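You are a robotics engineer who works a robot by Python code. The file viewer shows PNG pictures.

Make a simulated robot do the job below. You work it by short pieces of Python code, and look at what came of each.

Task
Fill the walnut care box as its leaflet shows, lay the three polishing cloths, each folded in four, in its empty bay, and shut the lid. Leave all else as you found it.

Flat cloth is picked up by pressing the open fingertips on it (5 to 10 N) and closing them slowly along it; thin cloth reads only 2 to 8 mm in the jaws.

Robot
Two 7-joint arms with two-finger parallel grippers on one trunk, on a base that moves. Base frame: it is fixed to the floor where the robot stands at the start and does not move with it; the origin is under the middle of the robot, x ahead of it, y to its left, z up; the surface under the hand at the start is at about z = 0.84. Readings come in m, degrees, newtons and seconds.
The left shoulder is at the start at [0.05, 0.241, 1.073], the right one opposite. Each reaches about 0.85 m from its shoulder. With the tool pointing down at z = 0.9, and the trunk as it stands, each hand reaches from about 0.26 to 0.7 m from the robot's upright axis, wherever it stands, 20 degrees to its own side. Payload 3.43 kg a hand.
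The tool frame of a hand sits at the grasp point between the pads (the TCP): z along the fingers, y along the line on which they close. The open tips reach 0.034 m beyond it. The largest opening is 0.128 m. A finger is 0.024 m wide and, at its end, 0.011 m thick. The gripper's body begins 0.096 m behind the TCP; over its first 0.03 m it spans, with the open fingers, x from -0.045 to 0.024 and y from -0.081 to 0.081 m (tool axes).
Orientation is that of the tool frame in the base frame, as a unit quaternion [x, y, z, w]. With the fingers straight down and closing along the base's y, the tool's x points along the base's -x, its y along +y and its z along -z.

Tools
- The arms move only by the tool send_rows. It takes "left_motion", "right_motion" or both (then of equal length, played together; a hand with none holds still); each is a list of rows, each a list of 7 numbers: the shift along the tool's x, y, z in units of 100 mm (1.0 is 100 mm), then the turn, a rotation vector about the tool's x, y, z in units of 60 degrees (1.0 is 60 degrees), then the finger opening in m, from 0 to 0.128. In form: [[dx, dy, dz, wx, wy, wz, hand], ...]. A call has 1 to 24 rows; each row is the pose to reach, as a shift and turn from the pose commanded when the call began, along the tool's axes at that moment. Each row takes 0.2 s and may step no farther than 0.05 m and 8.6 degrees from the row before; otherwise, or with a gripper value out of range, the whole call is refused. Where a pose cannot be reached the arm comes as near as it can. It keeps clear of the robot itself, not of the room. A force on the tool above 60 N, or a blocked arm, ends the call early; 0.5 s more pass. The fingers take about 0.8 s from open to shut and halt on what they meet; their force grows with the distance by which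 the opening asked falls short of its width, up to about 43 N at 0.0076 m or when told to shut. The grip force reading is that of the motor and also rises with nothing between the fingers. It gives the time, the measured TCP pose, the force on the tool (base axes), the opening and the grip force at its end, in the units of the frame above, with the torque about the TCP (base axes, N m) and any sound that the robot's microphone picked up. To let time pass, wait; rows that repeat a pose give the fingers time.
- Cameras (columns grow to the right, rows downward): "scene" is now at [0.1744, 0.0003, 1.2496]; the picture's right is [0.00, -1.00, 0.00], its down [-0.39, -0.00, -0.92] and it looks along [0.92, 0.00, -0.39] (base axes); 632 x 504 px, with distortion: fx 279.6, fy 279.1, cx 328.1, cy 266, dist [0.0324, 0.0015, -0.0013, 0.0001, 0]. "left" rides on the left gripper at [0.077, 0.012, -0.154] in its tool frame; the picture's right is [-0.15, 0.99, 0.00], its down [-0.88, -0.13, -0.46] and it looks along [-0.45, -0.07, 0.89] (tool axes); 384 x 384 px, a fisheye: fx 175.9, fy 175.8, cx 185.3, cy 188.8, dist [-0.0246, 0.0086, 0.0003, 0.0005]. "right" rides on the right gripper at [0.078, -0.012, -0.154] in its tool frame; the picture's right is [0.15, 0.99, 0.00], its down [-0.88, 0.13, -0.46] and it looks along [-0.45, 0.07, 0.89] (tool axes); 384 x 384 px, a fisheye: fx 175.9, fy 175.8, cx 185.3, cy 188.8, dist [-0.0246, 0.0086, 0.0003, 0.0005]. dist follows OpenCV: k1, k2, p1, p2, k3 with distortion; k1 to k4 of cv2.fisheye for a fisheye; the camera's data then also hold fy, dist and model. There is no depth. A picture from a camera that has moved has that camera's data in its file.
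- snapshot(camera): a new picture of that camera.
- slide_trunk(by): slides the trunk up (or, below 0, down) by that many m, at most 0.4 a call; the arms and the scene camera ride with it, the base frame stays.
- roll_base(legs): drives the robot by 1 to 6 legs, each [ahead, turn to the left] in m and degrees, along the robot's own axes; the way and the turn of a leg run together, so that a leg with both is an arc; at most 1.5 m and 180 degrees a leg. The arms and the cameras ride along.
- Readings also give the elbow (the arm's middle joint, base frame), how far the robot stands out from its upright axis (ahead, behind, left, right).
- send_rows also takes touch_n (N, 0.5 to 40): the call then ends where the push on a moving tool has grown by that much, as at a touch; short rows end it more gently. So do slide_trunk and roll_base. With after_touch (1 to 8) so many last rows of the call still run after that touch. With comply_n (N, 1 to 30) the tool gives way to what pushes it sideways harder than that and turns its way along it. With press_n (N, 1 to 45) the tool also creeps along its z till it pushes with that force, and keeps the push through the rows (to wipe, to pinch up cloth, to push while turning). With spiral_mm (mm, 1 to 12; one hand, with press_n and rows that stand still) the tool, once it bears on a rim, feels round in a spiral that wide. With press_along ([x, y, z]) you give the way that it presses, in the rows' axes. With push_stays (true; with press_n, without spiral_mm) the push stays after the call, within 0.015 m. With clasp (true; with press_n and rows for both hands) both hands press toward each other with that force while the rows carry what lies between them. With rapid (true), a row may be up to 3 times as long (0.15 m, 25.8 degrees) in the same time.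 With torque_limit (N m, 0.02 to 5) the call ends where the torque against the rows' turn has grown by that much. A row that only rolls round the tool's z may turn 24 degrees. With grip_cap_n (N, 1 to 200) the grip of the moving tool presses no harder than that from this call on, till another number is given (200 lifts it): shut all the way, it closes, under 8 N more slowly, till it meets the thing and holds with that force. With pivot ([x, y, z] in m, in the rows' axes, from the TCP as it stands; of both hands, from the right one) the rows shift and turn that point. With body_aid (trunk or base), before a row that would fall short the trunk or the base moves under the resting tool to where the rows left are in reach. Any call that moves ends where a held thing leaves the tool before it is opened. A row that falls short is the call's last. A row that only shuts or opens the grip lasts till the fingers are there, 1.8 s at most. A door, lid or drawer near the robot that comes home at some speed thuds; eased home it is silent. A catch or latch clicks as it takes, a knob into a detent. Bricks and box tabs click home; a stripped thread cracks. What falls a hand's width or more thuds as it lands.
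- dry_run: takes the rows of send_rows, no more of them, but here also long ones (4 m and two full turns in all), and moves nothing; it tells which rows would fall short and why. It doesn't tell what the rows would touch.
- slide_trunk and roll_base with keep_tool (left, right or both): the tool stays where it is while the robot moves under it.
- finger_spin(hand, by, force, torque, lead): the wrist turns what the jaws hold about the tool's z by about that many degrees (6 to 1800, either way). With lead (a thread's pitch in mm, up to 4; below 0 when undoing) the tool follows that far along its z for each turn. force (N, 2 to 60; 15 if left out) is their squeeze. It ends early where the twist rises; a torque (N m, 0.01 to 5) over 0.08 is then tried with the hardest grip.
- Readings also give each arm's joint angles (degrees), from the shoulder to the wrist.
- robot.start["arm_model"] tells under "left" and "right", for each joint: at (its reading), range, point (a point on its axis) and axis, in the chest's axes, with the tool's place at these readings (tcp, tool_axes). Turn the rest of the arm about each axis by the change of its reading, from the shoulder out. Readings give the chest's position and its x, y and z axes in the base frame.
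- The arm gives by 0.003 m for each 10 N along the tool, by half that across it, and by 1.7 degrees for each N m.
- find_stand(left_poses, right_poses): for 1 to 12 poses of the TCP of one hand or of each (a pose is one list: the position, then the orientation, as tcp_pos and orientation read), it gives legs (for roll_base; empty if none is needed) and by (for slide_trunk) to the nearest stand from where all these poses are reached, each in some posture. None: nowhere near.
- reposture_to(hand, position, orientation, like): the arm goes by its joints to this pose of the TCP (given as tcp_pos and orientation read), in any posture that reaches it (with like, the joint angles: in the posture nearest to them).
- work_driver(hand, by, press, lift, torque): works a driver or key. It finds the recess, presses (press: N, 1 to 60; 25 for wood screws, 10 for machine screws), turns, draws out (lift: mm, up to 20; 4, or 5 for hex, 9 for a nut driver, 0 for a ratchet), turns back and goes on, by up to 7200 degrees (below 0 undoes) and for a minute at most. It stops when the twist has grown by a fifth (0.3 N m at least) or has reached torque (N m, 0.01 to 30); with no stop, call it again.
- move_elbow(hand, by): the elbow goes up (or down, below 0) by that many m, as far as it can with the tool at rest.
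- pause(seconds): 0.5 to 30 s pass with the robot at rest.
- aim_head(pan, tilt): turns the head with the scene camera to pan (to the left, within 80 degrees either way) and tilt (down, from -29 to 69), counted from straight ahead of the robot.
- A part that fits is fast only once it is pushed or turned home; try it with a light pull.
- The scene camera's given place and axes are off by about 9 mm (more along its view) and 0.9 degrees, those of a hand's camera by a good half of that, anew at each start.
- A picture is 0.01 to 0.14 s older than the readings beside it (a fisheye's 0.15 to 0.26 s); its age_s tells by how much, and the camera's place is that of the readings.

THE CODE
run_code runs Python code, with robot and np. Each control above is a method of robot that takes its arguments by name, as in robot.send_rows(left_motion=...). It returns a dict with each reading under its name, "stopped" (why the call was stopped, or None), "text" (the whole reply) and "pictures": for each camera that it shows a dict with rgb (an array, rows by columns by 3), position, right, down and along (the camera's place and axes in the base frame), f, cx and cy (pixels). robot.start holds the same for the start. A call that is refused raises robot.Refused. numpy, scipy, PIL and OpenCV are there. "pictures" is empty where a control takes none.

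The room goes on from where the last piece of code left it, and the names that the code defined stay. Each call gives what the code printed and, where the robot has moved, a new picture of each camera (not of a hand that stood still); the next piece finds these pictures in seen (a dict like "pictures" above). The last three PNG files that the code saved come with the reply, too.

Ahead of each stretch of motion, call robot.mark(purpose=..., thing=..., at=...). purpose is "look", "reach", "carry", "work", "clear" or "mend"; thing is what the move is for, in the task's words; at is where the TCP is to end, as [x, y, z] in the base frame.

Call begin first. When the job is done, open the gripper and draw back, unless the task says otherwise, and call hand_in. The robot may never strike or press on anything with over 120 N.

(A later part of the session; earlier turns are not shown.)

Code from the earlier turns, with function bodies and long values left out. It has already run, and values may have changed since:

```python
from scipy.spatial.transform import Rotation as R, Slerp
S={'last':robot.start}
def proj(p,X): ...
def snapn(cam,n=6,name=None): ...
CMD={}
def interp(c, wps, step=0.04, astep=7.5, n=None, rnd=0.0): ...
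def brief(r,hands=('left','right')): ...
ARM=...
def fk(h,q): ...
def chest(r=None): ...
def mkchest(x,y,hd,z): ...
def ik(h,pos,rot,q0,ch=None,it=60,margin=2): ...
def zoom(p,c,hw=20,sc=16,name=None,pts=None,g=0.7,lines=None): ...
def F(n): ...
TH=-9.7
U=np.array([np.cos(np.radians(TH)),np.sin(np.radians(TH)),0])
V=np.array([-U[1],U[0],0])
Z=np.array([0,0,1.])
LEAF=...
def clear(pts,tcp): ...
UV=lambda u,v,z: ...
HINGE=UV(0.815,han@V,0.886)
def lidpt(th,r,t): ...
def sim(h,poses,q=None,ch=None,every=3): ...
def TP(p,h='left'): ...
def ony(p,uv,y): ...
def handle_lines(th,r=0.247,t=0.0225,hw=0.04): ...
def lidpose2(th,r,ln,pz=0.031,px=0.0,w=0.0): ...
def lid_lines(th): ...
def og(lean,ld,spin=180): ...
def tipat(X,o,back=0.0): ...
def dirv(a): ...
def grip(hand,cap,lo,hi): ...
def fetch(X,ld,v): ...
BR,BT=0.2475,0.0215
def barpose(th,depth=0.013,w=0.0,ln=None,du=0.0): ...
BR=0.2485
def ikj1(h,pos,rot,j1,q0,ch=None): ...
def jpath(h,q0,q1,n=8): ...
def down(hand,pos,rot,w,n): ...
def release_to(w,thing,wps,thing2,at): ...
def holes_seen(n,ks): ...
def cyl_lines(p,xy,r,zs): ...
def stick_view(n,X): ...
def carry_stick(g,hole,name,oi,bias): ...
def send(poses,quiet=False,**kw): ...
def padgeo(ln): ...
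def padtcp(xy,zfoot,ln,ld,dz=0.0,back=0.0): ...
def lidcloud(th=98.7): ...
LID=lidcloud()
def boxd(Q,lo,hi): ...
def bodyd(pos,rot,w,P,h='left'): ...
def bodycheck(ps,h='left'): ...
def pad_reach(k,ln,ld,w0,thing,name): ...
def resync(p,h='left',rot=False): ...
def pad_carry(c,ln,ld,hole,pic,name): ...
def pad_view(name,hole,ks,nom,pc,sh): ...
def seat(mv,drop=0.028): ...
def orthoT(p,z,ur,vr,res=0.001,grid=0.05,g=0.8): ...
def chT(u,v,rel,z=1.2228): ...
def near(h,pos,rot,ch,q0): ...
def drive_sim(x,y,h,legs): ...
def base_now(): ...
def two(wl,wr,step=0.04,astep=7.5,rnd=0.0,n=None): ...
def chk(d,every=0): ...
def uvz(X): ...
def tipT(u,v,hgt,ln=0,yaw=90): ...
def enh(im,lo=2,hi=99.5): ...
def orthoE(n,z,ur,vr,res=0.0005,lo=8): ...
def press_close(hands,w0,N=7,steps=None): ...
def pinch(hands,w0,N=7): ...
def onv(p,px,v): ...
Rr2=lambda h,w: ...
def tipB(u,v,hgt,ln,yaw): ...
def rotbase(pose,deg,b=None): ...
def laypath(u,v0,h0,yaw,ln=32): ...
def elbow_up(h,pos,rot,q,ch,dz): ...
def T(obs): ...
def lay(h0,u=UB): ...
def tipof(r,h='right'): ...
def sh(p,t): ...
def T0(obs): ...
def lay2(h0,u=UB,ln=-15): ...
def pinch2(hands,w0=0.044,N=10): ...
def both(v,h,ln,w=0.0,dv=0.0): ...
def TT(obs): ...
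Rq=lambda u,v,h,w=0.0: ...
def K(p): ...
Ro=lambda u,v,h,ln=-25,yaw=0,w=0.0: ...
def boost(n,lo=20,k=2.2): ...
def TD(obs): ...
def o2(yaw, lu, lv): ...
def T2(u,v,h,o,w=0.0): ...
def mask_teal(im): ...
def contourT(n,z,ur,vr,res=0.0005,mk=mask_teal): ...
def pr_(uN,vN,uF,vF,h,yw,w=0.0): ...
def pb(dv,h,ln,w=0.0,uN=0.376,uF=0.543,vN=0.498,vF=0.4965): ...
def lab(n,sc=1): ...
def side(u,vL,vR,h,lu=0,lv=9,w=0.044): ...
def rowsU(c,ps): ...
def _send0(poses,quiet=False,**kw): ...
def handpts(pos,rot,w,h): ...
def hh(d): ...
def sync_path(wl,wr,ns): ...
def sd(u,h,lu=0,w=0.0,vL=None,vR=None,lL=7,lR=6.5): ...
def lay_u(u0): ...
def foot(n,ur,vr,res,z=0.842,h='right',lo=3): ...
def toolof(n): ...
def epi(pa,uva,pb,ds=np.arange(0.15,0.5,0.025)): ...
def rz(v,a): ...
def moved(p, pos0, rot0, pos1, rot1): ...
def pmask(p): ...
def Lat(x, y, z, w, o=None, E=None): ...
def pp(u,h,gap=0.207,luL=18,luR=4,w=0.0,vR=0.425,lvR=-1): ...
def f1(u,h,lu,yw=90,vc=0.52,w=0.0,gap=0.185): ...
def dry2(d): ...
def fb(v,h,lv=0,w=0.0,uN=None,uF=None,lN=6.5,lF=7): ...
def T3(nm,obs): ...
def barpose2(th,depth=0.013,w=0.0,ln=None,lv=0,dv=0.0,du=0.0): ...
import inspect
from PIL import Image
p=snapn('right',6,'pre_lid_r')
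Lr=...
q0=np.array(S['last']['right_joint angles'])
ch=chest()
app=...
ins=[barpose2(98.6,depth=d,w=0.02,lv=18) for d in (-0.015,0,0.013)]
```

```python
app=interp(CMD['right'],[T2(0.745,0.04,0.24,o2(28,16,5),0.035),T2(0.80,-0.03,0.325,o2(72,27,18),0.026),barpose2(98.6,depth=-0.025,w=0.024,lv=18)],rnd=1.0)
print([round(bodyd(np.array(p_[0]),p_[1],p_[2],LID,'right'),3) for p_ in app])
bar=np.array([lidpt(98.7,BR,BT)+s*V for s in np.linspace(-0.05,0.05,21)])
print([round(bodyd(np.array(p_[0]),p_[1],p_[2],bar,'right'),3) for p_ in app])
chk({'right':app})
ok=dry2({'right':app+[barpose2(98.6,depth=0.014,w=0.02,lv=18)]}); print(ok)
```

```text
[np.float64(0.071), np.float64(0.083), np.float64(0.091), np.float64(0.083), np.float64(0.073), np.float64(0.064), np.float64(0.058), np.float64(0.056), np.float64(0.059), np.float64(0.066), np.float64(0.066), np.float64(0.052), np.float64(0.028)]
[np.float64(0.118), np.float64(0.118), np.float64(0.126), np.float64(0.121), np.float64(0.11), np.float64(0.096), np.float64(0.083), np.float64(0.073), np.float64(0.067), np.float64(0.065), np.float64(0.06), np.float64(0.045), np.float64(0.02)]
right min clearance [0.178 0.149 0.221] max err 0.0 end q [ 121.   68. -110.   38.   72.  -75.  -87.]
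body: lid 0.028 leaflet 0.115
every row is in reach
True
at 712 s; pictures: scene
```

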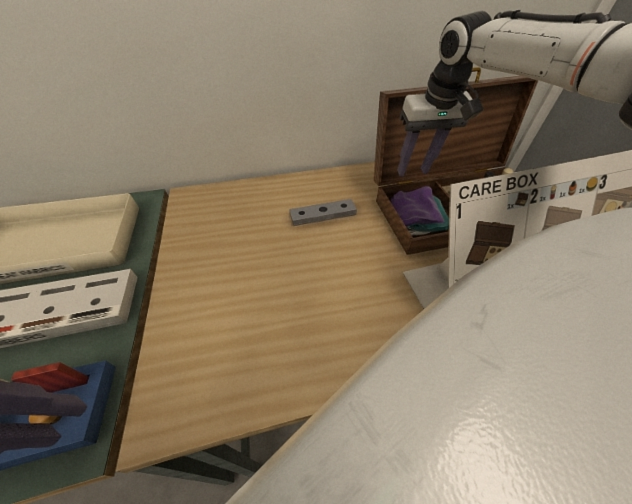

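```python
robot.mark(purpose='reach',thing='lid handle of the walnut care box',at=[float(x) for x in barpose2(98.6,lv=18)[0]])
assert ok
r=send({'right':app})
p=snapn('right',6,'hb_r'); ps_=snapn('scene',6,'hb_s')
from PIL import ImageDraw
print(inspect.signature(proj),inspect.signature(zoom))
def ov(p,pts,scale,crop,name):
    im=Image.fromarray(p['rgb']).crop(crop); im=im.resize((im.width*scale,im.height*scale),Image.LANCZOS); d=ImageDraw.Draw(im)
    for x in pts:
        c=np.ravel(proj(p,x)); cx_,cy_=(c[0]+.5-crop[0])*scale,(c[1]+.5-crop[1])*scale
        d.ellipse([cx_-2,cy_-2,cx_+2,cy_+2],fill=(0,255,0))
    im.save(name)
barp=[lidpt(98.7,BR,BT)+s*V for s in np.linspace(-0.04,0.04,5)]
edge=[lidpt(98.7,0.222,t)+s*V for s in np.linspace(-0.199,0.199,9) for t in (0,0.04)]
ov(p,barp+edge,3,(0,0,384,384),'a.png')
ov(ps_,barp+edge,5,(360,0,580,170),'b.png')
```

```text
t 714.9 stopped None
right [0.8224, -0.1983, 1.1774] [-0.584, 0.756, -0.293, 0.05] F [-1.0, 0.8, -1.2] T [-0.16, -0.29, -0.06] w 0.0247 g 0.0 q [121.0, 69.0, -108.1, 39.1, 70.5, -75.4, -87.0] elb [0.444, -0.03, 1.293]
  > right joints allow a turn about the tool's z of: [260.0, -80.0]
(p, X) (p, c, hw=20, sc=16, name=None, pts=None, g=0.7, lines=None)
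at 715 s; pictures: scene, right, a.png, b.png
```

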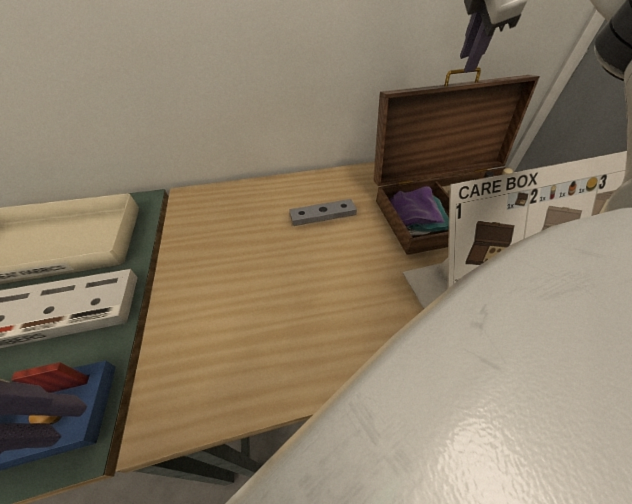

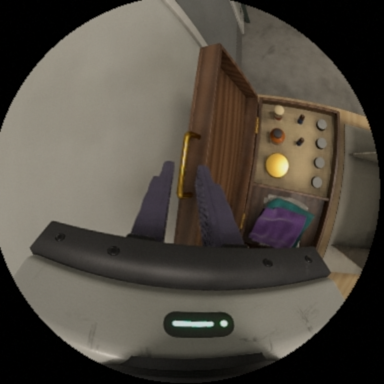

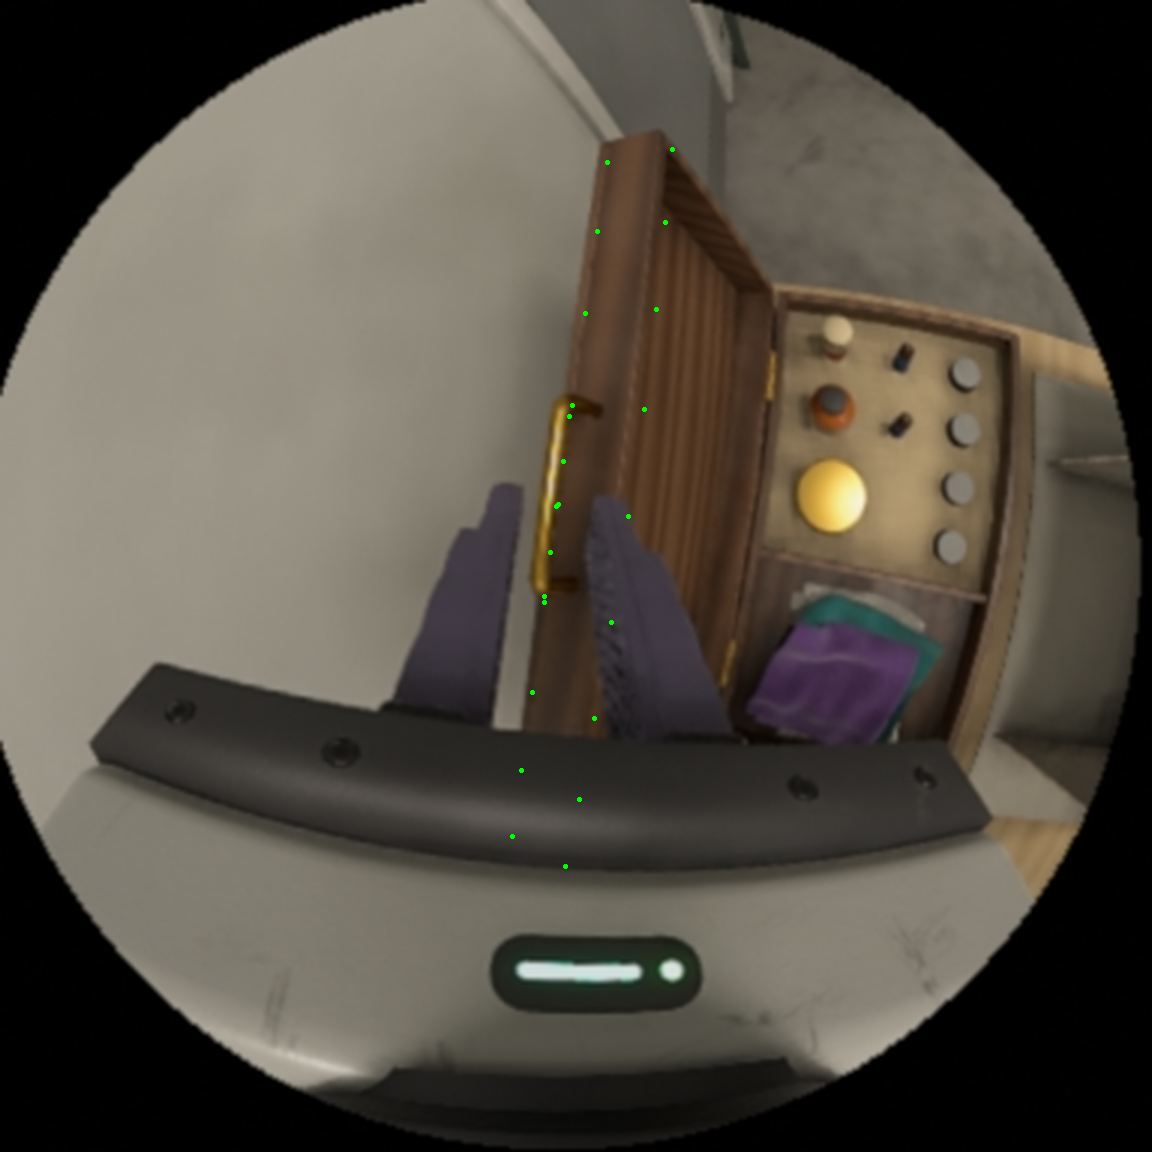

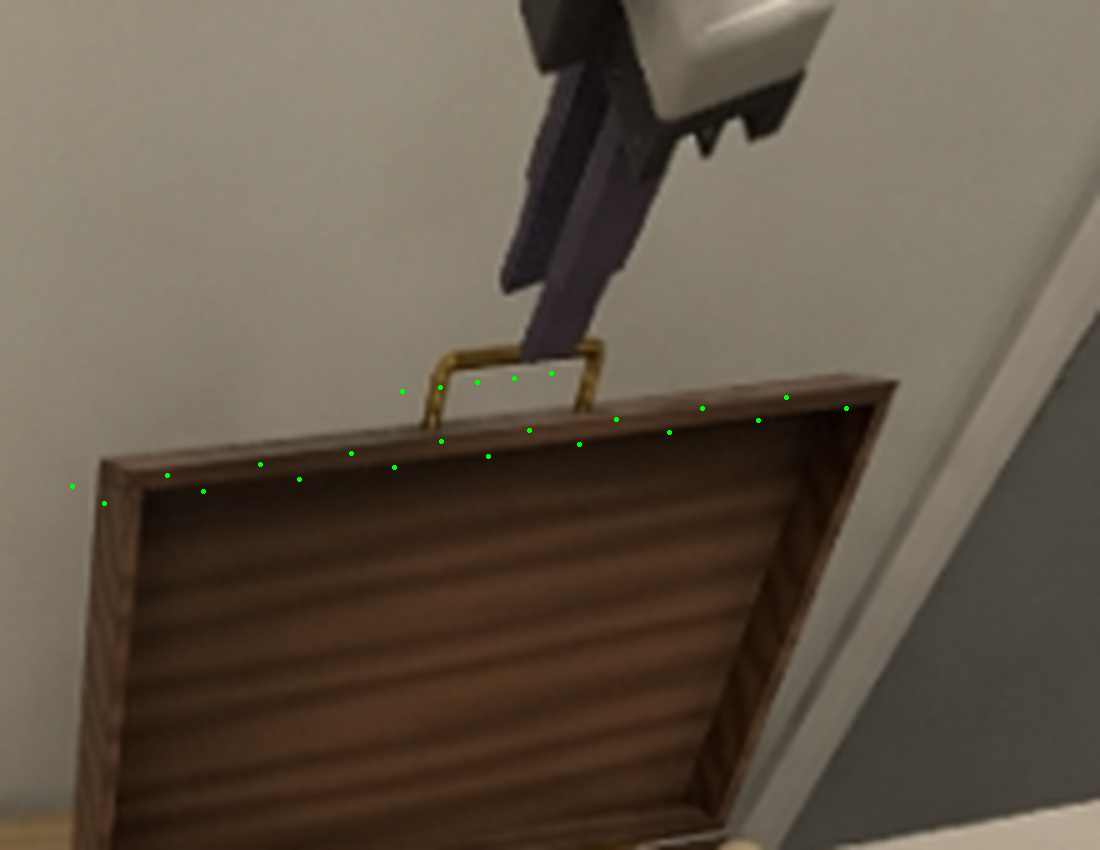

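```python
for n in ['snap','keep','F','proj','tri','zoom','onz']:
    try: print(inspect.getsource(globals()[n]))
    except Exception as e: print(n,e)
pos=np.array(S['last']['right_tcp_pos']); rot=R.from_quat(S['last']['right_orientation']); w=S['last']['right_width']
tips=[pos+rot.apply([x,y,0.034]) for x in (-0.012,0.012) for y in (-w/2,w/2,-w/2-0.011,w/2+0.011)]
ov(p,barp+tips,9,(130,110,250,230),'a.png')
ov(ps_,barp+tips,10,(420,10,520,100),'b.png')
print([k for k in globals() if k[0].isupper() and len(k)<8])
```

```text
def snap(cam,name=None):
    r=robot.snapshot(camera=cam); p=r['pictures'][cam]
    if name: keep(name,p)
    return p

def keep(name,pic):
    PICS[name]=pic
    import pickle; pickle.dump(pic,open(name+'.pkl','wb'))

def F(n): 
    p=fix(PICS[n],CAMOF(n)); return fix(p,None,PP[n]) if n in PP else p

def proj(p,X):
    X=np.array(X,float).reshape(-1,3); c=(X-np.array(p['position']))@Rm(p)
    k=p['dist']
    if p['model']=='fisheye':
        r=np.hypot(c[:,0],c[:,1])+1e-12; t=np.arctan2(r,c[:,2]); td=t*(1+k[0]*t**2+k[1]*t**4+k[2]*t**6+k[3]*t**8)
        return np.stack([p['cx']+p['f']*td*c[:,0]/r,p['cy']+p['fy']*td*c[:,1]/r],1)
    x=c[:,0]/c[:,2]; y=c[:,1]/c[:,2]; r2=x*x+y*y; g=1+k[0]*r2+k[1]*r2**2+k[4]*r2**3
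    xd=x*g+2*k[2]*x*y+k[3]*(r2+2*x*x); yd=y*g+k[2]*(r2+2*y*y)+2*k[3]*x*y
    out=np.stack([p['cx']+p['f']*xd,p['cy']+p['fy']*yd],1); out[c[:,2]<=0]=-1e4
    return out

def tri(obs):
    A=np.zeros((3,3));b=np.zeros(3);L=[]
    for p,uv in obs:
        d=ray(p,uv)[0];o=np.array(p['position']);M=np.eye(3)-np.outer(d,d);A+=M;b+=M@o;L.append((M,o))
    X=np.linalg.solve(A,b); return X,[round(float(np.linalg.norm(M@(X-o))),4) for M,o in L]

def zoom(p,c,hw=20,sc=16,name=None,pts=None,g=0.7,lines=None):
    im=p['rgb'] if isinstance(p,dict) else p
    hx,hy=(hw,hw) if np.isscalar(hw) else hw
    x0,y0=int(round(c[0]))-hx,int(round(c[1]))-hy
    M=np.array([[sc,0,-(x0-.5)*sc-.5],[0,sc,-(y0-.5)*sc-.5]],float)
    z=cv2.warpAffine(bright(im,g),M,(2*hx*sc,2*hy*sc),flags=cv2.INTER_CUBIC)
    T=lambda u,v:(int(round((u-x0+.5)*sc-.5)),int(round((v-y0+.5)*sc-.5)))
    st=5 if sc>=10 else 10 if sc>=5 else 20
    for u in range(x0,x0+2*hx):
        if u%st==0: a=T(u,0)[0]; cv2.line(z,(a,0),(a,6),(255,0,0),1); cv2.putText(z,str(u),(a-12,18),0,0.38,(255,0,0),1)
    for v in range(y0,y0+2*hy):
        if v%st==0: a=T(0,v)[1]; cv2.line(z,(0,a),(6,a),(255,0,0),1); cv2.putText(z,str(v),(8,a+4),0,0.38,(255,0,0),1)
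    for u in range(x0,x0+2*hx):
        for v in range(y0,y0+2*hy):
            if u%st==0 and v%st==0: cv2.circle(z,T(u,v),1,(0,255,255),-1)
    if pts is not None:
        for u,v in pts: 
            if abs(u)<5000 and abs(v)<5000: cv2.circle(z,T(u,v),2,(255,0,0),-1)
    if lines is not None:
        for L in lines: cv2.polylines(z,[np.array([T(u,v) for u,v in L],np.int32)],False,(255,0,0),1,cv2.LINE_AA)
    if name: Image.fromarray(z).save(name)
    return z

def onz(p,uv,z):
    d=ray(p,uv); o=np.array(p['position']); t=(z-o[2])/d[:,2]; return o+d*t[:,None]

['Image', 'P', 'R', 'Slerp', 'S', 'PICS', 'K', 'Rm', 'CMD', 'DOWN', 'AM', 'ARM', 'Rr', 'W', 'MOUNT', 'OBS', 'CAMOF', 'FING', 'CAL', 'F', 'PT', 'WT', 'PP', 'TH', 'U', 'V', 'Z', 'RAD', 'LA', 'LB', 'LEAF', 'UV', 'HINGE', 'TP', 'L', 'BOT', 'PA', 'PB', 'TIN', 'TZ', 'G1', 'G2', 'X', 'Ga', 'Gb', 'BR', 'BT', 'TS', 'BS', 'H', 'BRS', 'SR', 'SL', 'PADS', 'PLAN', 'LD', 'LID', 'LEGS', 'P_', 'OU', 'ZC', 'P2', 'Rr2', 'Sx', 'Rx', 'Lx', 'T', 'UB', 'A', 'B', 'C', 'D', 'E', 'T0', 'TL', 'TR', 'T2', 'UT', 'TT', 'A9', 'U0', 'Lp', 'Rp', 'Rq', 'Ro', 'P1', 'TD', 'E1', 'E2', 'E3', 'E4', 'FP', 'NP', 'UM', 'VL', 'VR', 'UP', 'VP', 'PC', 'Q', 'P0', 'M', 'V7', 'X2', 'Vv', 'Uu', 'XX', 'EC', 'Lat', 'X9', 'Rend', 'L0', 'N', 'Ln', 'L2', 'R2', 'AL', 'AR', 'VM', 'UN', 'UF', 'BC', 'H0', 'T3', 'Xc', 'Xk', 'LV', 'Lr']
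at 715 s; pictures: a.png, b.png
```

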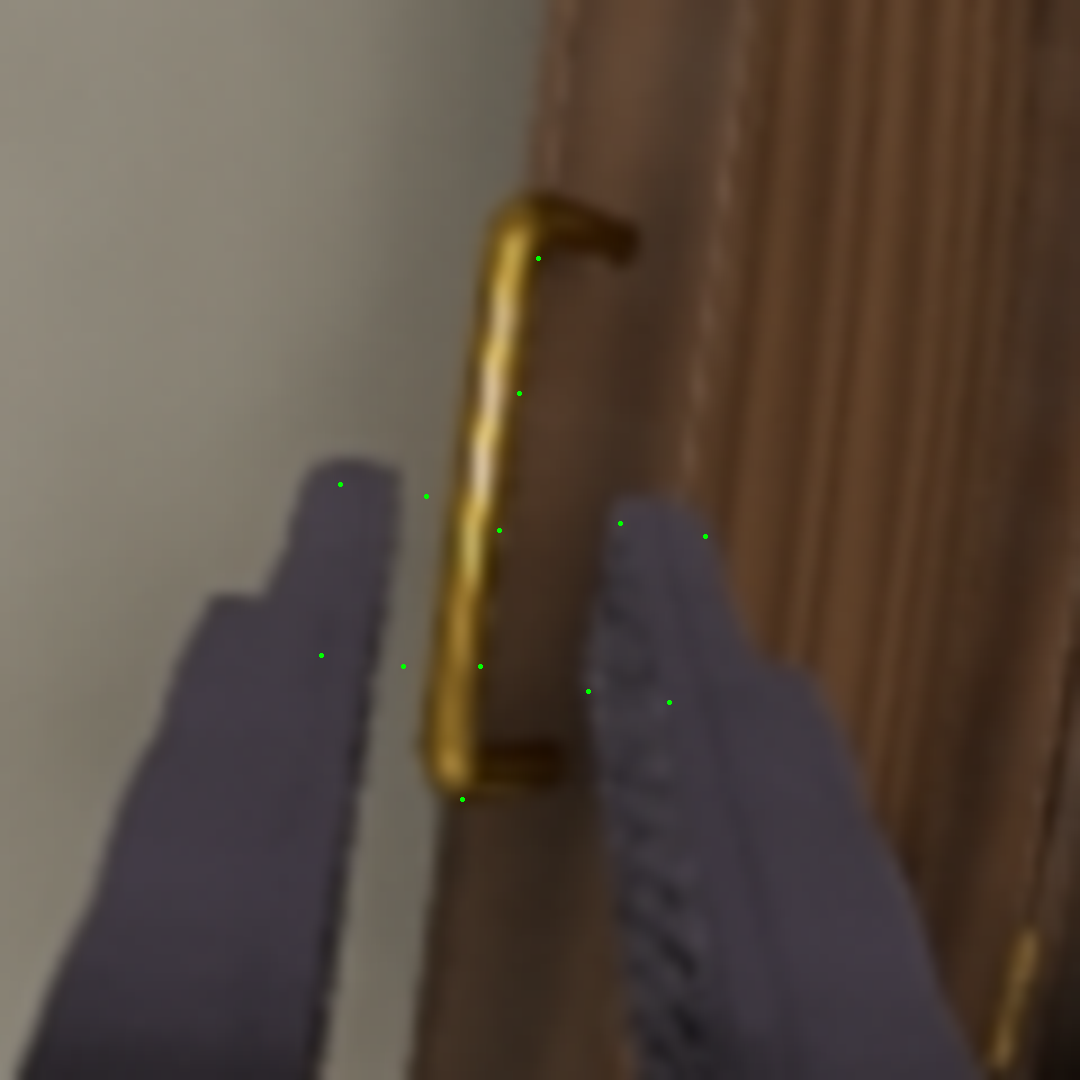

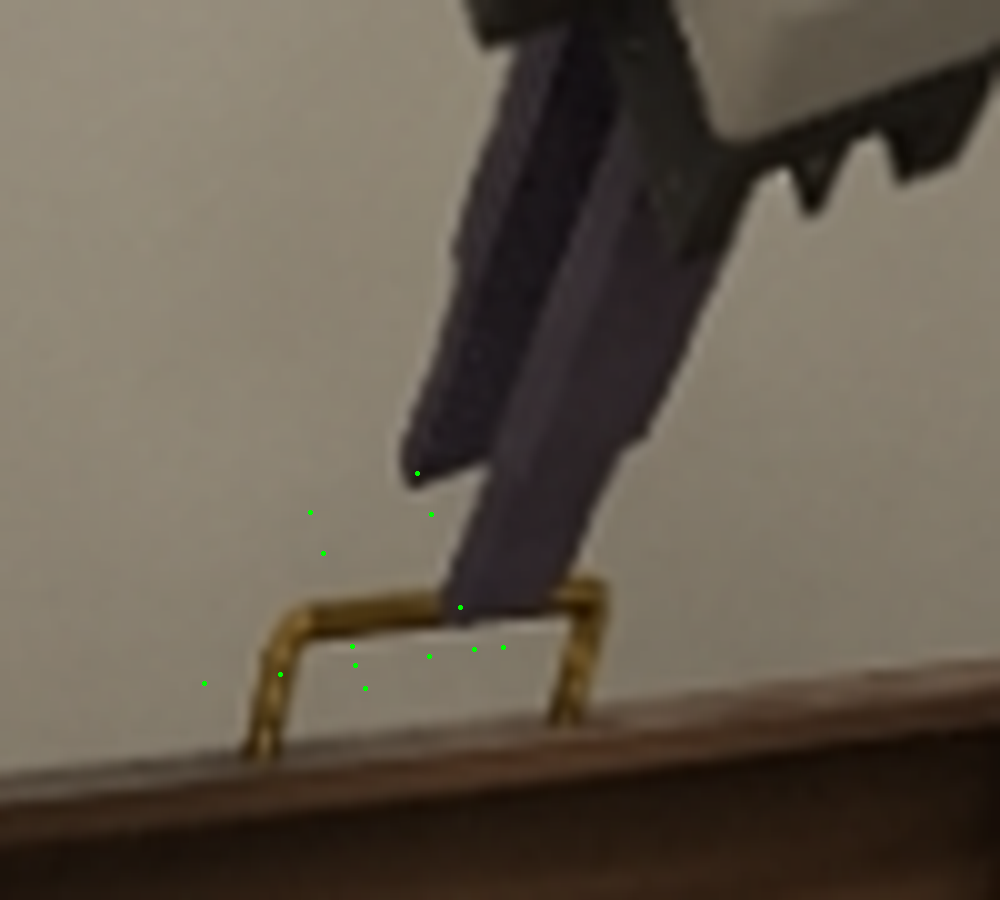

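```python
q0=np.array(S['last']['right_joint angles']); ch=chest()
ins=[barpose2(98.6,depth=d,w=0.02,lv=18) for d in (-0.012,0,0.013)]
q1=sim('right',ins,q0,every=0)
ths=np.linspace(98.6,0,21)
for name,f in (('const',lambda th:18),('fade',lambda th:np.interp(th,[0,20,80,98.6],[0,0,18,18]))):
    ps=[barpose2(th,lv=f(th)) for th in ths]
    print(name); q=q1; Qs=[]
    for th,p_ in zip(ths,ps):
        q,e,pts=ik('right',p_[0],p_[1],q,ch); Qs.append(q)
        print('  %.0f'%th,q.round(0),pts[3].round(3),pts[5].round(3),clear(pts,p_[0]))
    for k in (4,6,8,10,12):
        for dz in (0.05,0.1,0.15):
            q,pts=elbow_up('right',ps[k][0],ps[k][1],Qs[k],ch,dz); z1=pts[3][2]
            print(' k',k,'th %.0f'%ths[k],'dz',dz,q.round(0),round(z1,3),end=' | '); q2=sim('right',ps[k:],q,every=0)
```

```text
7.   56.   78.  -80.  -82.] 1.302 | min clearance [0.174 0.049 0.083] max err 0.0001 end q [ 137.  110. -135.   88.   59. -102.  -79.]
 k 4 th 79 dz 0.1 [ 152.   76. -147.   56.   78.  -80.  -82.] 1.302 | min clearance [0.174 0.049 0.083] max err 0.0001 end q [ 137.  110. -135.   88.   59. -102.  -79.]
 k 4 th 79 dz 0.15 [ 152.   76. -147.   56.   78.  -80.  -82.] 1.302 | min clearance [0.174 0.049 0.083] max err 0.0001 end q [ 137.  110. -135.   88.   59. -102.  -79.]
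 k 6 th 69 dz 0.05 [ 163.   84. -147.   66.   69.  -91.  -82.] 1.27 | min clearance [0.174 0.049 0.083] max err 0.0001 end q [ 137.  110. -135.   88.   59. -102.  -79.]
 k 6 th 69 dz 0.1 [ 163.   84. -147.   66.   69.  -91.  -82.] 1.27 | min clearance [0.174 0.049 0.083] max err 0.0001 end q [ 137.  110. -135.   88.   59. -102.  -79.]
 k 6 th 69 dz 0.15 [ 163.   84. -147.   66.   69.  -91.  -82.] 1.27 | min clearance [0.174 0.049 0.083] max err 0.0001 end q [ 137.  110. -135.   88.   59. -102.  -79.]
 k 8 th 59 dz 0.05 [ 19. 101. -11.  73.  77. -91. -79.] 1.289 | min clearance [0.24  0.086 0.083] max err 0.0001 end q [ 29. 104. -60.  88.  89. -74. -71.]
 k 8 th 59 dz 0.1 [ 10. 111. -17.  73.  92. -80. -78.] 1.34 | min clearance [0.26  0.089 0.083] max err 0.0001 end q [ 18. 106. -53.  88.  93. -70. -71.]
 k 8 th 59 dz 0.15 [  4. 118. -22.  73. 102. -72. -79.] 1.373 | min clearance [0.267 0.093 0.083] max err 0.0 end q [  6. 109. -47.  88.  98. -66. -72.]
 k 10 th 49 dz 0.05 [ 44. 100. -35.  79.  75. -97. -79.] 1.273 | min clearance [0.238 0.084 0.083] max err 0.0001 end q [ 38. 103. -66.  88.  87. -77. -71.]
 k 10 th 49 dz 0.1 [ 22. 109. -27.  79.  88. -86. -77.] 1.324 | min clearance [0.257 0.088 0.083] max err 0.0001 end q [ 23. 105. -56.  88.  91. -72. -71.]
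 k 10 th 49 dz 0.15 [  9. 118. -29.  79. 102. -75. -78.] 1.373 | min clearance [0.267 0.092 0.083] max err 0.0001 end q [  7. 109. -47.  88.  97. -66. -71.]
 k 12 th 39 dz 0.05 [ 65. 100. -57.  83.  75. -99. -78.] 1.258 | min clearance [0.238 0.079 0.083] max err 0.0001 end q [ 56. 102. -79.  88.  82. -81. -72.]
 k 12 th 39 dz 0.1 [ 33. 108. -38.  83.  87. -89. -76.] 1.31 | min clearance [0.253 0.086 0.083] max err 0.0001 end q [ 29. 104. -60.  88.  89. -74. -71.]
 k 12 th 39 dz 0.15 [ 16. 116. -35.  83.  99. -78. -77.] 1.36 | min clearance [0.263 0.091 0.083] max err 0.0001 end q [ 12. 108. -49.  88.  95. -68. -71.]
fade
  99 [ 113.   64. -107.   26.   77.  -69.  -93.] [ 0.469 -0.007  1.286] [ 0.741 -0.122  1.34 ] [np.float64(0.188), np.float64(0.188), np.float64(0.33)]
  94 [ 117.   69. -109.   36.   73.  -73.  -89.] [ 0.448 -0.029  1.286] [ 0.728 -0.119  1.348] [np.float64(0.193), np.float64(0.193), np.float64(0.318)]
  89 [ 121.   73. -109.   44.   70.  -78.  -87.] [ 0.431 -0.044  1.283] [ 0.714 -0.117  1.354] [np.float64(0.196), np.float64(0.194), np.float64(0.304)]
  84 [ 125.   77. -110.   50.   68.  -82.  -86.] [ 0.416 -0.056  1.278] [ 0.7   -0.115  1.358] [np.float64(0.196), np.float64(0.193), np.float64(0.288)]
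  79 [ 127.   80. -109.   56.   66.  -87.  -85.] [ 0.403 -0.066  1.271] [ 0.686 -0.114  1.36 ] [np.float64(0.196), np.float64(0.191), np.float64(0.27)]
  74 [ 129.   83. -109.   60.   66.  -91.  -85.] [ 0.39  -0.075  1.263] [ 0.67  -0.118  1.362] [np.float64(0.195), np.float64(0.188), np.float64(0.251)]
  69 [ 131.   86. -108.   64.   65.  -94.  -86.] [ 0.378 -0.082  1.254] [ 0.656 -0.122  1.361] [np.float64(0.194), np.float64(0.185), np.float64(0.232)]
  64 [ 132.   88. -107.   66.   66.  -98.  -87.] [ 0.37  -0.086  1.246] [ 0.645 -0.126  1.359] [np.float64(0.194), np.float64(0.182), np.float64(0.212)]
  59 [ 133.   91. -107.   68.   66. -101.  -87.] [ 0.361 -0.09   1.238] [ 0.635 -0.131  1.355] [np.float64(0.193), np.float64(0.179), np.float64(0.193)]
  54 [ 133.   93. -106.   70.   67. -104.  -88.] [ 0.353 -0.094  1.23 ] [ 0.626 -0.136  1.349] [np.float64(0.194), np.float64(0.175), np.float64(0.174)]
  49 [ 133.   95. -106.   72.   68. -106.  -88.] [ 0.345 -0.097  1.222] [ 0.618 -0.141  1.34 ] [np.float64(0.194), np.float64(0.171), np.float64(0.156)]
  44 [ 133.   97. -106.   73.   69. -108.  -89.] [ 0.337 -0.099  1.215] [ 0.611 -0.147  1.329] [np.float64(0.196), np.float64(0.165), np.float64(0.139)]
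  39 [ 132.   99. -107.   74.   70. -109.  -89.] [ 0.329 -0.101  1.207] [ 0.605 -0.153  1.316] [np.float64(0.198), np.float64(0.159), np.float64(0.124)]
  35 [ 132.  101. -108.   74.   71. -110.  -89.] [ 0.322 -0.102  1.201] [ 0.6   -0.158  1.301] [np.float64(0.201), np.float64(0.152), np.float64(0.111)]
  30 [ 131.  102. -109.   75.   73. -110.  -90.] [ 0.316 -0.103  1.195] [ 0.597 -0.165  1.284] [np.float64(0.203), np.float64(0.143), np.float64(0.101)]
  25 [ 130.  104. -111.   74.   75. -109.  -90.] [ 0.311 -0.104  1.191] [ 0.595 -0.171  1.266] [np.float64(0.205), np.float64(0.133), np.float64(0.094)]
  20 [ 130.  104. -113.   73.   76. -108.  -91.] [ 0.308 -0.104  1.189] [ 0.594 -0.177  1.246] [np.float64(0.206), np.float64(0.121), np.float64(0.09)]
  15 [ 129.  106. -115.   75.   77. -106.  -90.] [ 0.299 -0.105  1.182] [ 0.588 -0.176  1.226] [np.float64(0.21), np.float64(0.108), np.float64(0.085)]
  10 [ 129.  108. -118.   75.   77. -103.  -90.] [ 0.293 -0.106  1.177] [ 0.584 -0.175  1.205] [np.float64(0.213), np.float64(0.094), np.float64(0.082)]
  5 [ 128.  108. -121.   76.   78. -100.  -90.] [ 0.289 -0.106  1.174] [ 0.582 -0.175  1.184] [np.float64(0.214), np.float64(0.079), np.float64(0.081)]
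  0 [ 128.  109. -125.   75.   79.  -97.  -90.] [ 0.289 -0.105  1.172] [ 0.581 -0.175  1.162] [np.float64(0.214), np.float64(0.064), np.float64(0.083)]
 k 4 th 79 dz 0.05 [ 152.   76. -147.   56.   79.  -80.  -83.] 1.302 | min clearance [0.173 0.054 0.081] max err 0.0001 end q [ 143.  112. -130.   75.   70. -103.  -92.]
 k 4 th 79 dz 0.1 [ 152.   76. -147.   56.   79.  -80.  -83.] 1.302 | min clearance [0.173 0.054 0.081] max err 0.0001 end q [ 143.  112. -130.   75.   70. -103.  -92.]
 k 4 th 79 dz 0.15 [ 152.   76. -147.   56.   79.  -80.  -83.] 1.302 | min clearance [0.173 0.054 0.081] max err 0.0001 end q [ 143.  112. -130.   75.   70. -103.  -92.]
 k 6 th 69 dz 0.05 [ 164.   84. -147.   64.   71.  -91.  -84.] 1.27 | min clearance [0.173 0.054 0.081] max err 0.0001 end q [ 143.  112. -130.   75.   70. -103.  -92.]
 k 6 th 69 dz 0.1 [ 164.   84. -147.   64.   71.  -91.  -84.] 1.27 | min clearance [0.173 0.054 0.081] max err 0.0001 end q [ 143.  112. -130.   75.   70. -103.  -92.]
 k 6 th 69 dz 0.15 [ 164.   84. -147.   64.   71.  -91.  -84.] 1.27 | min clearance [0.173 0.054 0.081] max err 0.0001 end q [ 143.  112. -130.   75.   70. -103.  -92.]
 k 8 th 59 dz 0.05 [ 21. 101. -12.  68.  83. -90. -84.] 1.289 | min clearance [0.242 0.093 0.081] max err 0.0001 end q [ 38. 104. -69.  75. 111. -73. -92.]
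 k 8 th 59 dz 0.1 [ 11. 111. -18.  68.  99. -79. -84.] 1.339 | min clearance [0.26  0.095 0.081] max err 0.0 end q [ 28. 106. -63.  75. 115. -70. -93.]
 k 8 th 59 dz 0.15 [  4. 118. -24.  68. 111. -71. -87.] 1.373 | min clearance [0.265 0.098 0.081] max err 0.0 end q [ 18. 107. -58.  75. 120. -67. -95.]
 k 10 th 49 dz 0.05 [ 46. 100. -36.  72.  84. -95. -85.] 1.273 | min clearance [0.241 0.091 0.081] max err 0.0001 end q [ 45. 104. -74.  75. 108. -75. -91.]
 k 10 th 49 dz 0.1 [ 24. 109. -29.  72.  98. -85. -86.] 1.322 | min clearance [0.259 0.095 0.081] max err 0.0001 end q [ 31. 105. -65.  75. 113. -71. -93.]
 k 10 th 49 dz 0.15 [ 10. 119. -32.  72. 115. -73. -89.] 1.373 | min clearance [0.265 0.098 0.081] max err 0.0 end q [ 17. 107. -57.  75. 120. -67. -95.]
 k 12 th 39 dz 0.05 [ 68. 101. -58.  74.  85. -98. -87.] 1.258 | min clearance [0.24  0.087 0.081] max err 0.0001 end q [ 62. 103. -85.  75. 102. -79. -90.]
 k 12 th 39 dz 0.1 [ 35. 108. -41.  74.  99. -87. -87.] 1.309 | min clearance [0.257 0.093 0.081] max err 0.0 end q [ 36. 105. -68.  75. 111. -72. -92.]
 k 12 th 39 dz 0.15 [ 17. 117. -39.  74. 114. -76. -90.] 1.358 | min clearance [0.264 0.098 0.081] max err 0.0 end q [ 19. 107. -59.  75. 119. -68. -94.]
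at 715 s; pictures: none, as the robot has not moved
```

```python
def selfm(h,pos,rot,q,ch,sgn,nst=400,step=1.0):
    q=np.array(q,float); out=[]; prev=None
    for k in range(nst):
        t,Rr_,P_2,axs=fk(h,q); J=np.r_[np.cross(axs,t-P_2).T,0.3*axs.T]; n=np.linalg.svd(J)[2][-1]
        if prev is None: n=n*np.sign(n[0])*sgn
        elif n@prev<0: n=-n
        prev=n; q2,e,pts=ik(h,pos,rot,q+n*step,ch)
        if e>1e-3 or np.linalg.norm(q2-q)<0.1*step: break
        q=q2; out.append((q.copy(),pts))
    return out
pos,rot,_=CMD['right']
sm=selfm('right',pos,rot,q0,ch,-1,300)
print('shoulder',sm[0][1][1].round(3))
lvf=lambda th:np.interp(th,[0,20,80,98.6],[0,0,18,18])
for q,pts in sm[::15]:
    print(q.round(0),pts[3].round(3),clear(pts,pos))
    for name,f in (('const',lambda th:18),('fade',lvf)):
        qq=q.copy(); mn=1; mx=0
        for p_ in ins+[barpose2(th,lv=f(th)) for th in np.linspace(98.6,0,41)]:
            qn,e,pp=ik('right',p_[0],p_[1],qq,ch); mx=max(mx,np.abs(qn-qq).max()); qq=qn; c=clear(pp,p_[0]); mn=min(mn,c[0],c[1])
        print('      ',name,qq.round(0),pp[3].round(3),mn,round(mx,1))
```

```text
shoulder [0.24  0.195 1.232]
[ 120.   69. -107.   38.   70.  -75.  -87.] [ 0.446 -0.028  1.293] [np.float64(0.201), np.float64(0.2), np.float64(0.33)]
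       const [ 121.  106. -126.   88.   67.  -96.  -76.] [ 0.295 -0.107  1.186] 0.059 5.6
       fade [ 126.  108. -124.   75.   79.  -96.  -90.] [ 0.289 -0.106  1.175] 0.065 5.6
[114.  69. -95.  38.  64. -77. -88.] [ 0.449 -0.028  1.284] [np.float64(0.191), np.float64(0.191), np.float64(0.33)]
       const [ 108.  104. -118.   88.   71.  -92.  -74.] [ 0.298 -0.109  1.206] 0.065 5.6
       fade [ 113.  106. -117.   75.   86.  -91.  -89.] [ 0.29  -0.109  1.198] 0.071 5.6
[108.  69. -83.  38.  58. -79. -89.] [ 0.453 -0.027  1.275] [np.float64(0.182), np.float64(0.182), np.float64(0.33)]
       const [  95.  102. -108.   88.   74.  -89.  -73.] [ 0.301 -0.109  1.222] 0.069 5.6
       fade [  99.  104. -109.   75.   91.  -88.  -89.] [ 0.293 -0.11   1.216] 0.076 5.6
[102.  68. -71.  38.  52. -81. -91.] [ 0.456 -0.024  1.267] [np.float64(0.172), np.float64(0.172), np.float64(0.33)]
       const [ 82. 102. -99.  88.  77. -86. -72.] [ 0.305 -0.108  1.235] 0.073 5.6
       fade [  86.  103. -101.   75.   95.  -84.  -89.] [ 0.296 -0.11   1.232] 0.08 5.6
[ 97.  67. -59.  38.  45. -83. -92.] [ 0.461 -0.021  1.258] [np.float64(0.163), np.float64(0.163), np.float64(0.33)]
       const [ 70. 102. -90.  88.  80. -84. -72.] [ 0.309 -0.107  1.247] 0.076 5.6
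       fade [ 74. 103. -93.  75.  99. -81. -90.] [ 0.3   -0.109  1.245] 0.084 5.6
[ 92.  66. -47.  38.  38. -85. -94.] [ 0.466 -0.016  1.25 ] [np.float64(0.154), np.float64(0.154), np.float64(0.33)]
       const [ 57. 102. -80.  88.  82. -81. -72.] [ 0.313 -0.105  1.259] 0.079 5.6
       fade [ 62. 103. -85.  75. 102. -79. -90.] [ 0.304 -0.107  1.258] 0.087 5.6
[ 87.  64. -36.  38.  30. -86. -97.] [ 0.472 -0.01   1.242] [np.float64(0.145), np.float64(0.145), np.float64(0.33)]
       const [ 44. 103. -71.  88.  85. -78. -71.] [ 0.318 -0.103  1.272] 0.082 5.6
       fade [ 50. 104. -77.  75. 106. -76. -91.] [ 0.31  -0.105  1.27 ] 0.09 5.6
[ 84.  61. -24.  38.  22. -88. -99.] [ 0.479 -0.002  1.235] [np.float64(0.136), np.float64(0.136), np.float64(0.33)]
       const [ 31. 104. -61.  88.  88. -75. -71.] [ 0.325 -0.098  1.287] 0.085 9.9
       fade [ 39. 104. -70.  75. 110. -73. -92.] [ 0.315 -0.102  1.282] 0.093 13.2
[  82.   58.  -13.   38.   13.  -89. -102.] [0.487 0.008 1.229] [np.float64(0.13), np.float64(0.13), np.float64(0.33)]
       const [ -42.   69.   45.   88.   59. -102.  -79.] [ 0.292 -0.1    1.152] 0.049 8.9
       fade [ -37.   67.   50.   75.   69. -103.  -92.] [ 0.292 -0.097  1.14 ] 0.054 8.8
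[  81.   55.   -3.   38.    3.  -89. -106.] [0.495 0.019 1.226] [np.float64(0.125), np.float64(0.125), np.float64(0.33)]
       const [ -42.   69.   45.   88.   59. -102.  -79.] [ 0.292 -0.1    1.152] 0.049 8.9
       fade [ -37.   67.   50.   75.   69. -103.  -92.] [ 0.292 -0.097  1.14 ] 0.054 8.8
[  82.   52.    7.   38.   -7.  -89. -109.] [0.504 0.032 1.224] [np.float64(0.123), np.float64(0.123), np.float64(0.33)]
       const [  43.   20.   70.   88.  -56. -105. -154.] [0.471 0.151 1.03 ] 0.001 22.2
       fade [ -37.   67.   50.   75.   69. -103.  -92.] [ 0.292 -0.097  1.14 ] 0.054 15.2
[  83.   48.   17.   38.  -17.  -88. -113.] [0.511 0.045 1.226] [np.float64(0.124), np.float64(0.124), np.float64(0.33)]
       const [  43.   20.   70.   88.  -56. -105. -154.] [0.471 0.151 1.03 ] 0.001 8.2
       fade [  60.   30.   83.   75.  -66. -106. -161.] [0.509 0.111 1.104] 0.009 12.6
[  85.   45.   26.   38.  -27.  -87. -116.] [0.518 0.059 1.231] [np.float64(0.128), np.float64(0.128), np.float64(0.33)]
       const [  43.   20.   70.   88.  -56. -105. -154.] [0.471 0.151 1.03 ] 0.001 6.2
       fade [  60.   30.   83.   75.  -66. -106. -161.] [0.509 0.111 1.104] 0.009 6.6
[  87.   42.   35.   38.  -38.  -85. -120.] [0.524 0.072 1.238] [np.float64(0.135), np.float64(0.136), np.float64(0.33)]
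       const [  43.   20.   70.   88.  -56. -105. -154.] [0.471 0.151 1.03 ] 0.001 5.6
       fade [  60.   30.   83.   75.  -66. -106. -161.] [0.509 0.111 1.104] 0.009 5.6
[  90.   39.   44.   38.  -49.  -82. -122.] [0.529 0.084 1.248] [np.float64(0.146), np.float64(0.147), np.float64(0.33)]
       const [  43.   20.   70.   88.  -56. -105. -154.] [0.471 0.151 1.03 ] 0.001 5.6
       fade [  60.   30.   83.   75.  -66. -106. -161.] [0.509 0.111 1.104] 0.009 5.6
[  94.   36.   53.   38.  -59.  -79. -125.] [0.532 0.094 1.261] [np.float64(0.159), np.float64(0.16), np.float64(0.33)]
       const [  52.   17.   76.   88.  -65.  -97. -158.] [0.494 0.172 1.056] 0.013 5.6
       fade [  60.   30.   83.   75.  -66. -106. -161.] [0.509 0.111 1.104] 0.009 5.6
[  98.   34.   62.   38.  -70.  -76. -126.] [0.533 0.102 1.275] [np.float64(0.174), np.float64(0.176), np.float64(0.33)]
       const [  62.   16.   83.   88.  -75.  -88. -162.] [0.518 0.19  1.095] 0.031 5.6
       fade [  69.   30.   90.   75.  -78.  -98. -164.] [0.527 0.12  1.141] 0.044 5.6
[ 102.   33.   70.   38.  -81.  -72. -127.] [0.532 0.108 1.291] [np.float64(0.189), np.float64(0.192), np.float64(0.33)]
       const [  72.   15.   91.   88.  -85.  -78. -163.] [0.536 0.199 1.14 ] 0.057 5.6
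       fade [  79.   30.   96.   75.  -89.  -89. -165.] [0.537 0.122 1.181] 0.079 5.6
[ 106.   32.   79.   38.  -91.  -68. -128.] [0.529 0.111 1.306] [np.float64(0.203), np.float64(0.208), np.float64(0.33)]
       const [  82.   16.   99.   88.  -95.  -68. -163.] [0.547 0.198 1.187] 0.082 5.6
       fade [  89.   31.  102.   75. -100.  -80. -165.] [0.54  0.117 1.221] 0.103 5.6
[ 110.   31.   88.   38. -102.  -64. -127.] [0.525 0.111 1.322] [np.float64(0.216), np.float64(0.223), np.float64(0.33)]
       const [  91.   18.  106.   88. -106.  -59. -161.] [0.55  0.189 1.233] 0.1 5.6
       fade [  98.   33.  108.   75. -111.  -73. -162.] [0.536 0.106 1.259] 0.109 5.6
at 715 s; pictures: none, as the robot has not moved
```

```python
r=robot.move_elbow(hand='right',by=-0.045); S['last']=r; brief(r,('right',))
q0=np.array(r['right_joint angles'])
DP=0.015
ins=[barpose2(98.6,depth=d,w=w_,lv=18) for d,w_ in ((-0.012,0.02),(0,0.016),(0.008,0.015),(DP,0.015))]
q1=sim('right',ins,q0,every=0)
for name,f in (('const',lambda th:18),('fade',lvf)):
    ps=[barpose2(th,depth=DP,lv=f(th)) for th in np.linspace(98.6,0,41)]
    print(name); sim('right',ps,q1,every=4); bodycheck(ps[20:],'right')
print(CMD['right'][0],r['right_tcp_pos'])
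```

```text
t 716.6 stopped None
right [0.8226, -0.1982, 1.1766] [-0.583, 0.756, -0.292, 0.051] F [-1.5, 0.2, -1.9] T [-0.01, -0.39, 0.1] w 0.0247 g 0.1 q [95.2, 67.7, -56.6, 39.1, 44.2, -83.7, -92.4] elb [0.46, -0.022, 1.255]
min clearance [0.159 0.159 0.33 ] max err 0.0 end q [ 96.  62. -57.  25.  43. -75. -97.]
const
0 [ 0.84  -0.213  1.144] [ 96.  62. -57.  25.  43. -75. -97.] 0.0 [ 0.48 -0.    1.26] [0.16 0.16 0.33]
4 [ 0.8   -0.206  1.151] [ 90.  72. -56.  44.  47. -86. -92.] 0.0 [ 0.45 -0.04  1.24] [0.154 0.154 0.304]
8 [ 0.759 -0.199  1.151] [ 87.  79. -56.  56.  52. -93. -88.] 0.0 [ 0.42 -0.06  1.24] [0.162 0.161 0.27 ]
12 [ 0.718 -0.192  1.143] [ 84.  86. -57.  66.  58. -97. -85.] 0.0 [ 0.39 -0.08  1.24] [0.179 0.171 0.232]
16 [ 0.68  -0.186  1.128] [  81.   91.  -59.   73.   63. -101.  -83.] 0.0 [ 0.36 -0.09  1.24] [0.195 0.178 0.193]
20 [ 0.646 -0.18   1.106] [  79.   96.  -62.   79.   68. -102.  -81.] 0.0 [ 0.34 -0.1   1.24] [0.213 0.181 0.156]
24 [ 0.615 -0.175  1.079] [  77.   99.  -66.   83.   72. -101.  -79.] 0.0 [ 0.32 -0.1   1.25] [0.229 0.176 0.125]
28 [ 0.59  -0.171  1.045] [ 74. 102. -71.  86.  76. -99. -77.] 0.0 [ 0.31 -0.11  1.25] [0.24  0.161 0.102]
32 [ 0.57  -0.167  1.008] [ 72. 102. -76.  87.  78. -96. -76.] 0.0 [ 0.31 -0.11  1.25] [0.242 0.136 0.091]
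36 [ 0.556 -0.165  0.968] [ 69. 103. -82.  89.  79. -89. -74.] 0.0 [ 0.3  -0.11  1.25] [0.246 0.107 0.084]
40 [ 0.549 -0.164  0.925] [ 67. 102. -88.  88.  80. -83. -72.] 0.0 [ 0.31 -0.11  1.25] [0.238 0.075 0.085]
min clearance [0.154 0.075 0.083] max err 0.0 end q [ 67. 102. -88.  88.  80. -83. -72.]
body: lid 0.157 leaflet 0.014
fade
0 [ 0.84  -0.213  1.144] [ 96.  62. -57.  25.  43. -75. -97.] 0.0 [ 0.48 -0.    1.26] [0.16 0.16 0.33]
4 [ 0.8   -0.206  1.151] [ 90.  72. -56.  44.  47. -86. -92.] 0.0 [ 0.45 -0.04  1.24] [0.154 0.154 0.304]
8 [ 0.759 -0.199  1.151] [ 87.  79. -56.  56.  52. -93. -89.] 0.0 [ 0.42 -0.06  1.24] [0.163 0.161 0.27 ]
12 [ 0.718 -0.194  1.143] [ 84.  86. -56.  64.  60. -97. -87.] 0.0 [ 0.38 -0.08  1.24] [0.179 0.172 0.232]
16 [ 0.68  -0.188  1.128] [  82.   91.  -58.   68.   67. -100.  -87.] 0.0 [ 0.36 -0.09  1.24] [0.197 0.181 0.193]
20 [ 0.645 -0.183  1.107] [  80.   96.  -61.   72.   75. -101.  -87.] 0.0 [ 0.34 -0.1   1.24] [0.215 0.186 0.156]
24 [ 0.614 -0.179  1.079] [  78.  100.  -66.   74.   82. -100.  -87.] 0.0 [ 0.32 -0.11  1.25] [0.232 0.182 0.124]
28 [ 0.589 -0.175  1.046] [ 77. 103. -71.  75.  89. -98. -88.] 0.0 [ 0.3  -0.11  1.25] [0.243 0.168 0.101]
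32 [ 0.569 -0.173  1.009] [ 75. 103. -78.  73.  94. -95. -90.] 0.0 [ 0.3  -0.11  1.25] [0.244 0.144 0.09 ]
36 [ 0.555 -0.171  0.969] [ 73. 104. -85.  75.  97. -87. -89.] 0.0 [ 0.29 -0.11  1.25] [0.25  0.115 0.082]
40 [ 0.548 -0.169  0.926] [ 71. 103. -91.  75. 100. -80. -90.] 0.0 [ 0.3  -0.11  1.25] [0.243 0.083 0.083]
min clearance [0.154 0.083 0.081] max err 0.0 end q [ 71. 103. -91.  75. 100. -80. -90.]
body: lid 0.163 leaflet 0.012
[ 0.8238 -0.198   1.1771] [0.8226, -0.1982, 1.1766]
at 717 s; pictures: scene
```

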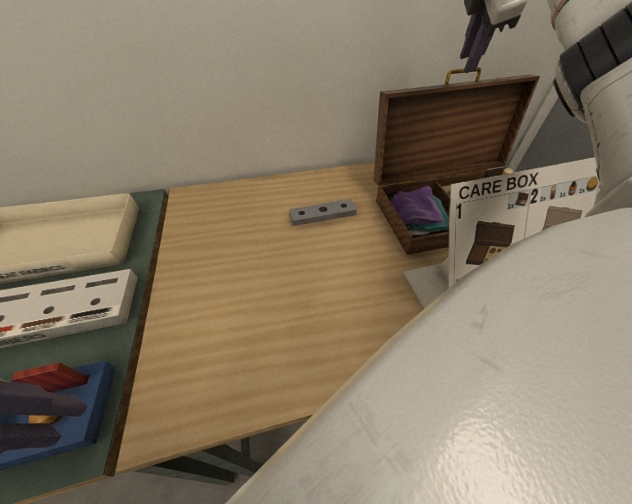

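```python
assert dry2({'right':ins})
robot.mark(purpose='reach',thing='lid handle of the walnut care box',at=[float(x) for x in ins[-1][0]])
r=send({'right':ins},touch_n=8)
print(ins[-1][0])
assert r['stopped'] is None
r=grip('right',22,0.003,0.011); brief(r,('right',))
snapn('right',6,'hb2_r'); snapn('scene',6,'hb2_s')
pos=np.array(S['last']['right_tcp_pos']); rot=R.from_quat(S['last']['right_orientation']); w=S['last']['right_width']
tips=[pos+rot.apply([x,y,0.034]) for x in (-0.012,0.012) for y in (-0.015,0.015)]
ov(F('hb2_r'),barp+tips,9,(130,110,250,230),'a.png')
ov(F('hb2_s'),barp+tips,10,(420,20,520,110),'b.png')
```

```text
every row is in reach
t 718.5 stopped None
right [0.8377, -0.2133, 1.1459] [-0.583, 0.756, -0.291, 0.05] F [-3.8, 1.1, 1.2] T [-0.02, -0.33, 0.1] w 0.0156 g 0.1 q [95.2, 63.1, -56.6, 26.4, 43.6, -75.8, -97.0] elb [0.477, -0.0029, 1.257]
  > right joints allow a turn about the tool's z of: [270.0, -70.0]
[ 0.8405 -0.2134  1.1441]
grip 0.0076 35.7 [0.0, 1.6, 0.7] None
t 719.5 stopped None
right [0.8393, -0.2134, 1.1452] [-0.581, 0.758, -0.293, 0.053] F [0.0, 1.6, 0.7] T [-0.16, -0.36, -0.22] w 0.0076 g 35.7 q [95.2, 62.9, -56.5, 26.1, 43.6, -75.5, -96.8] elb [0.478, -0.003, 1.257]
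  > right joints allow a turn about the tool's z of: [270.0, -70.0]
at 720 s; pictures: scene, right, a.png, b.png
```

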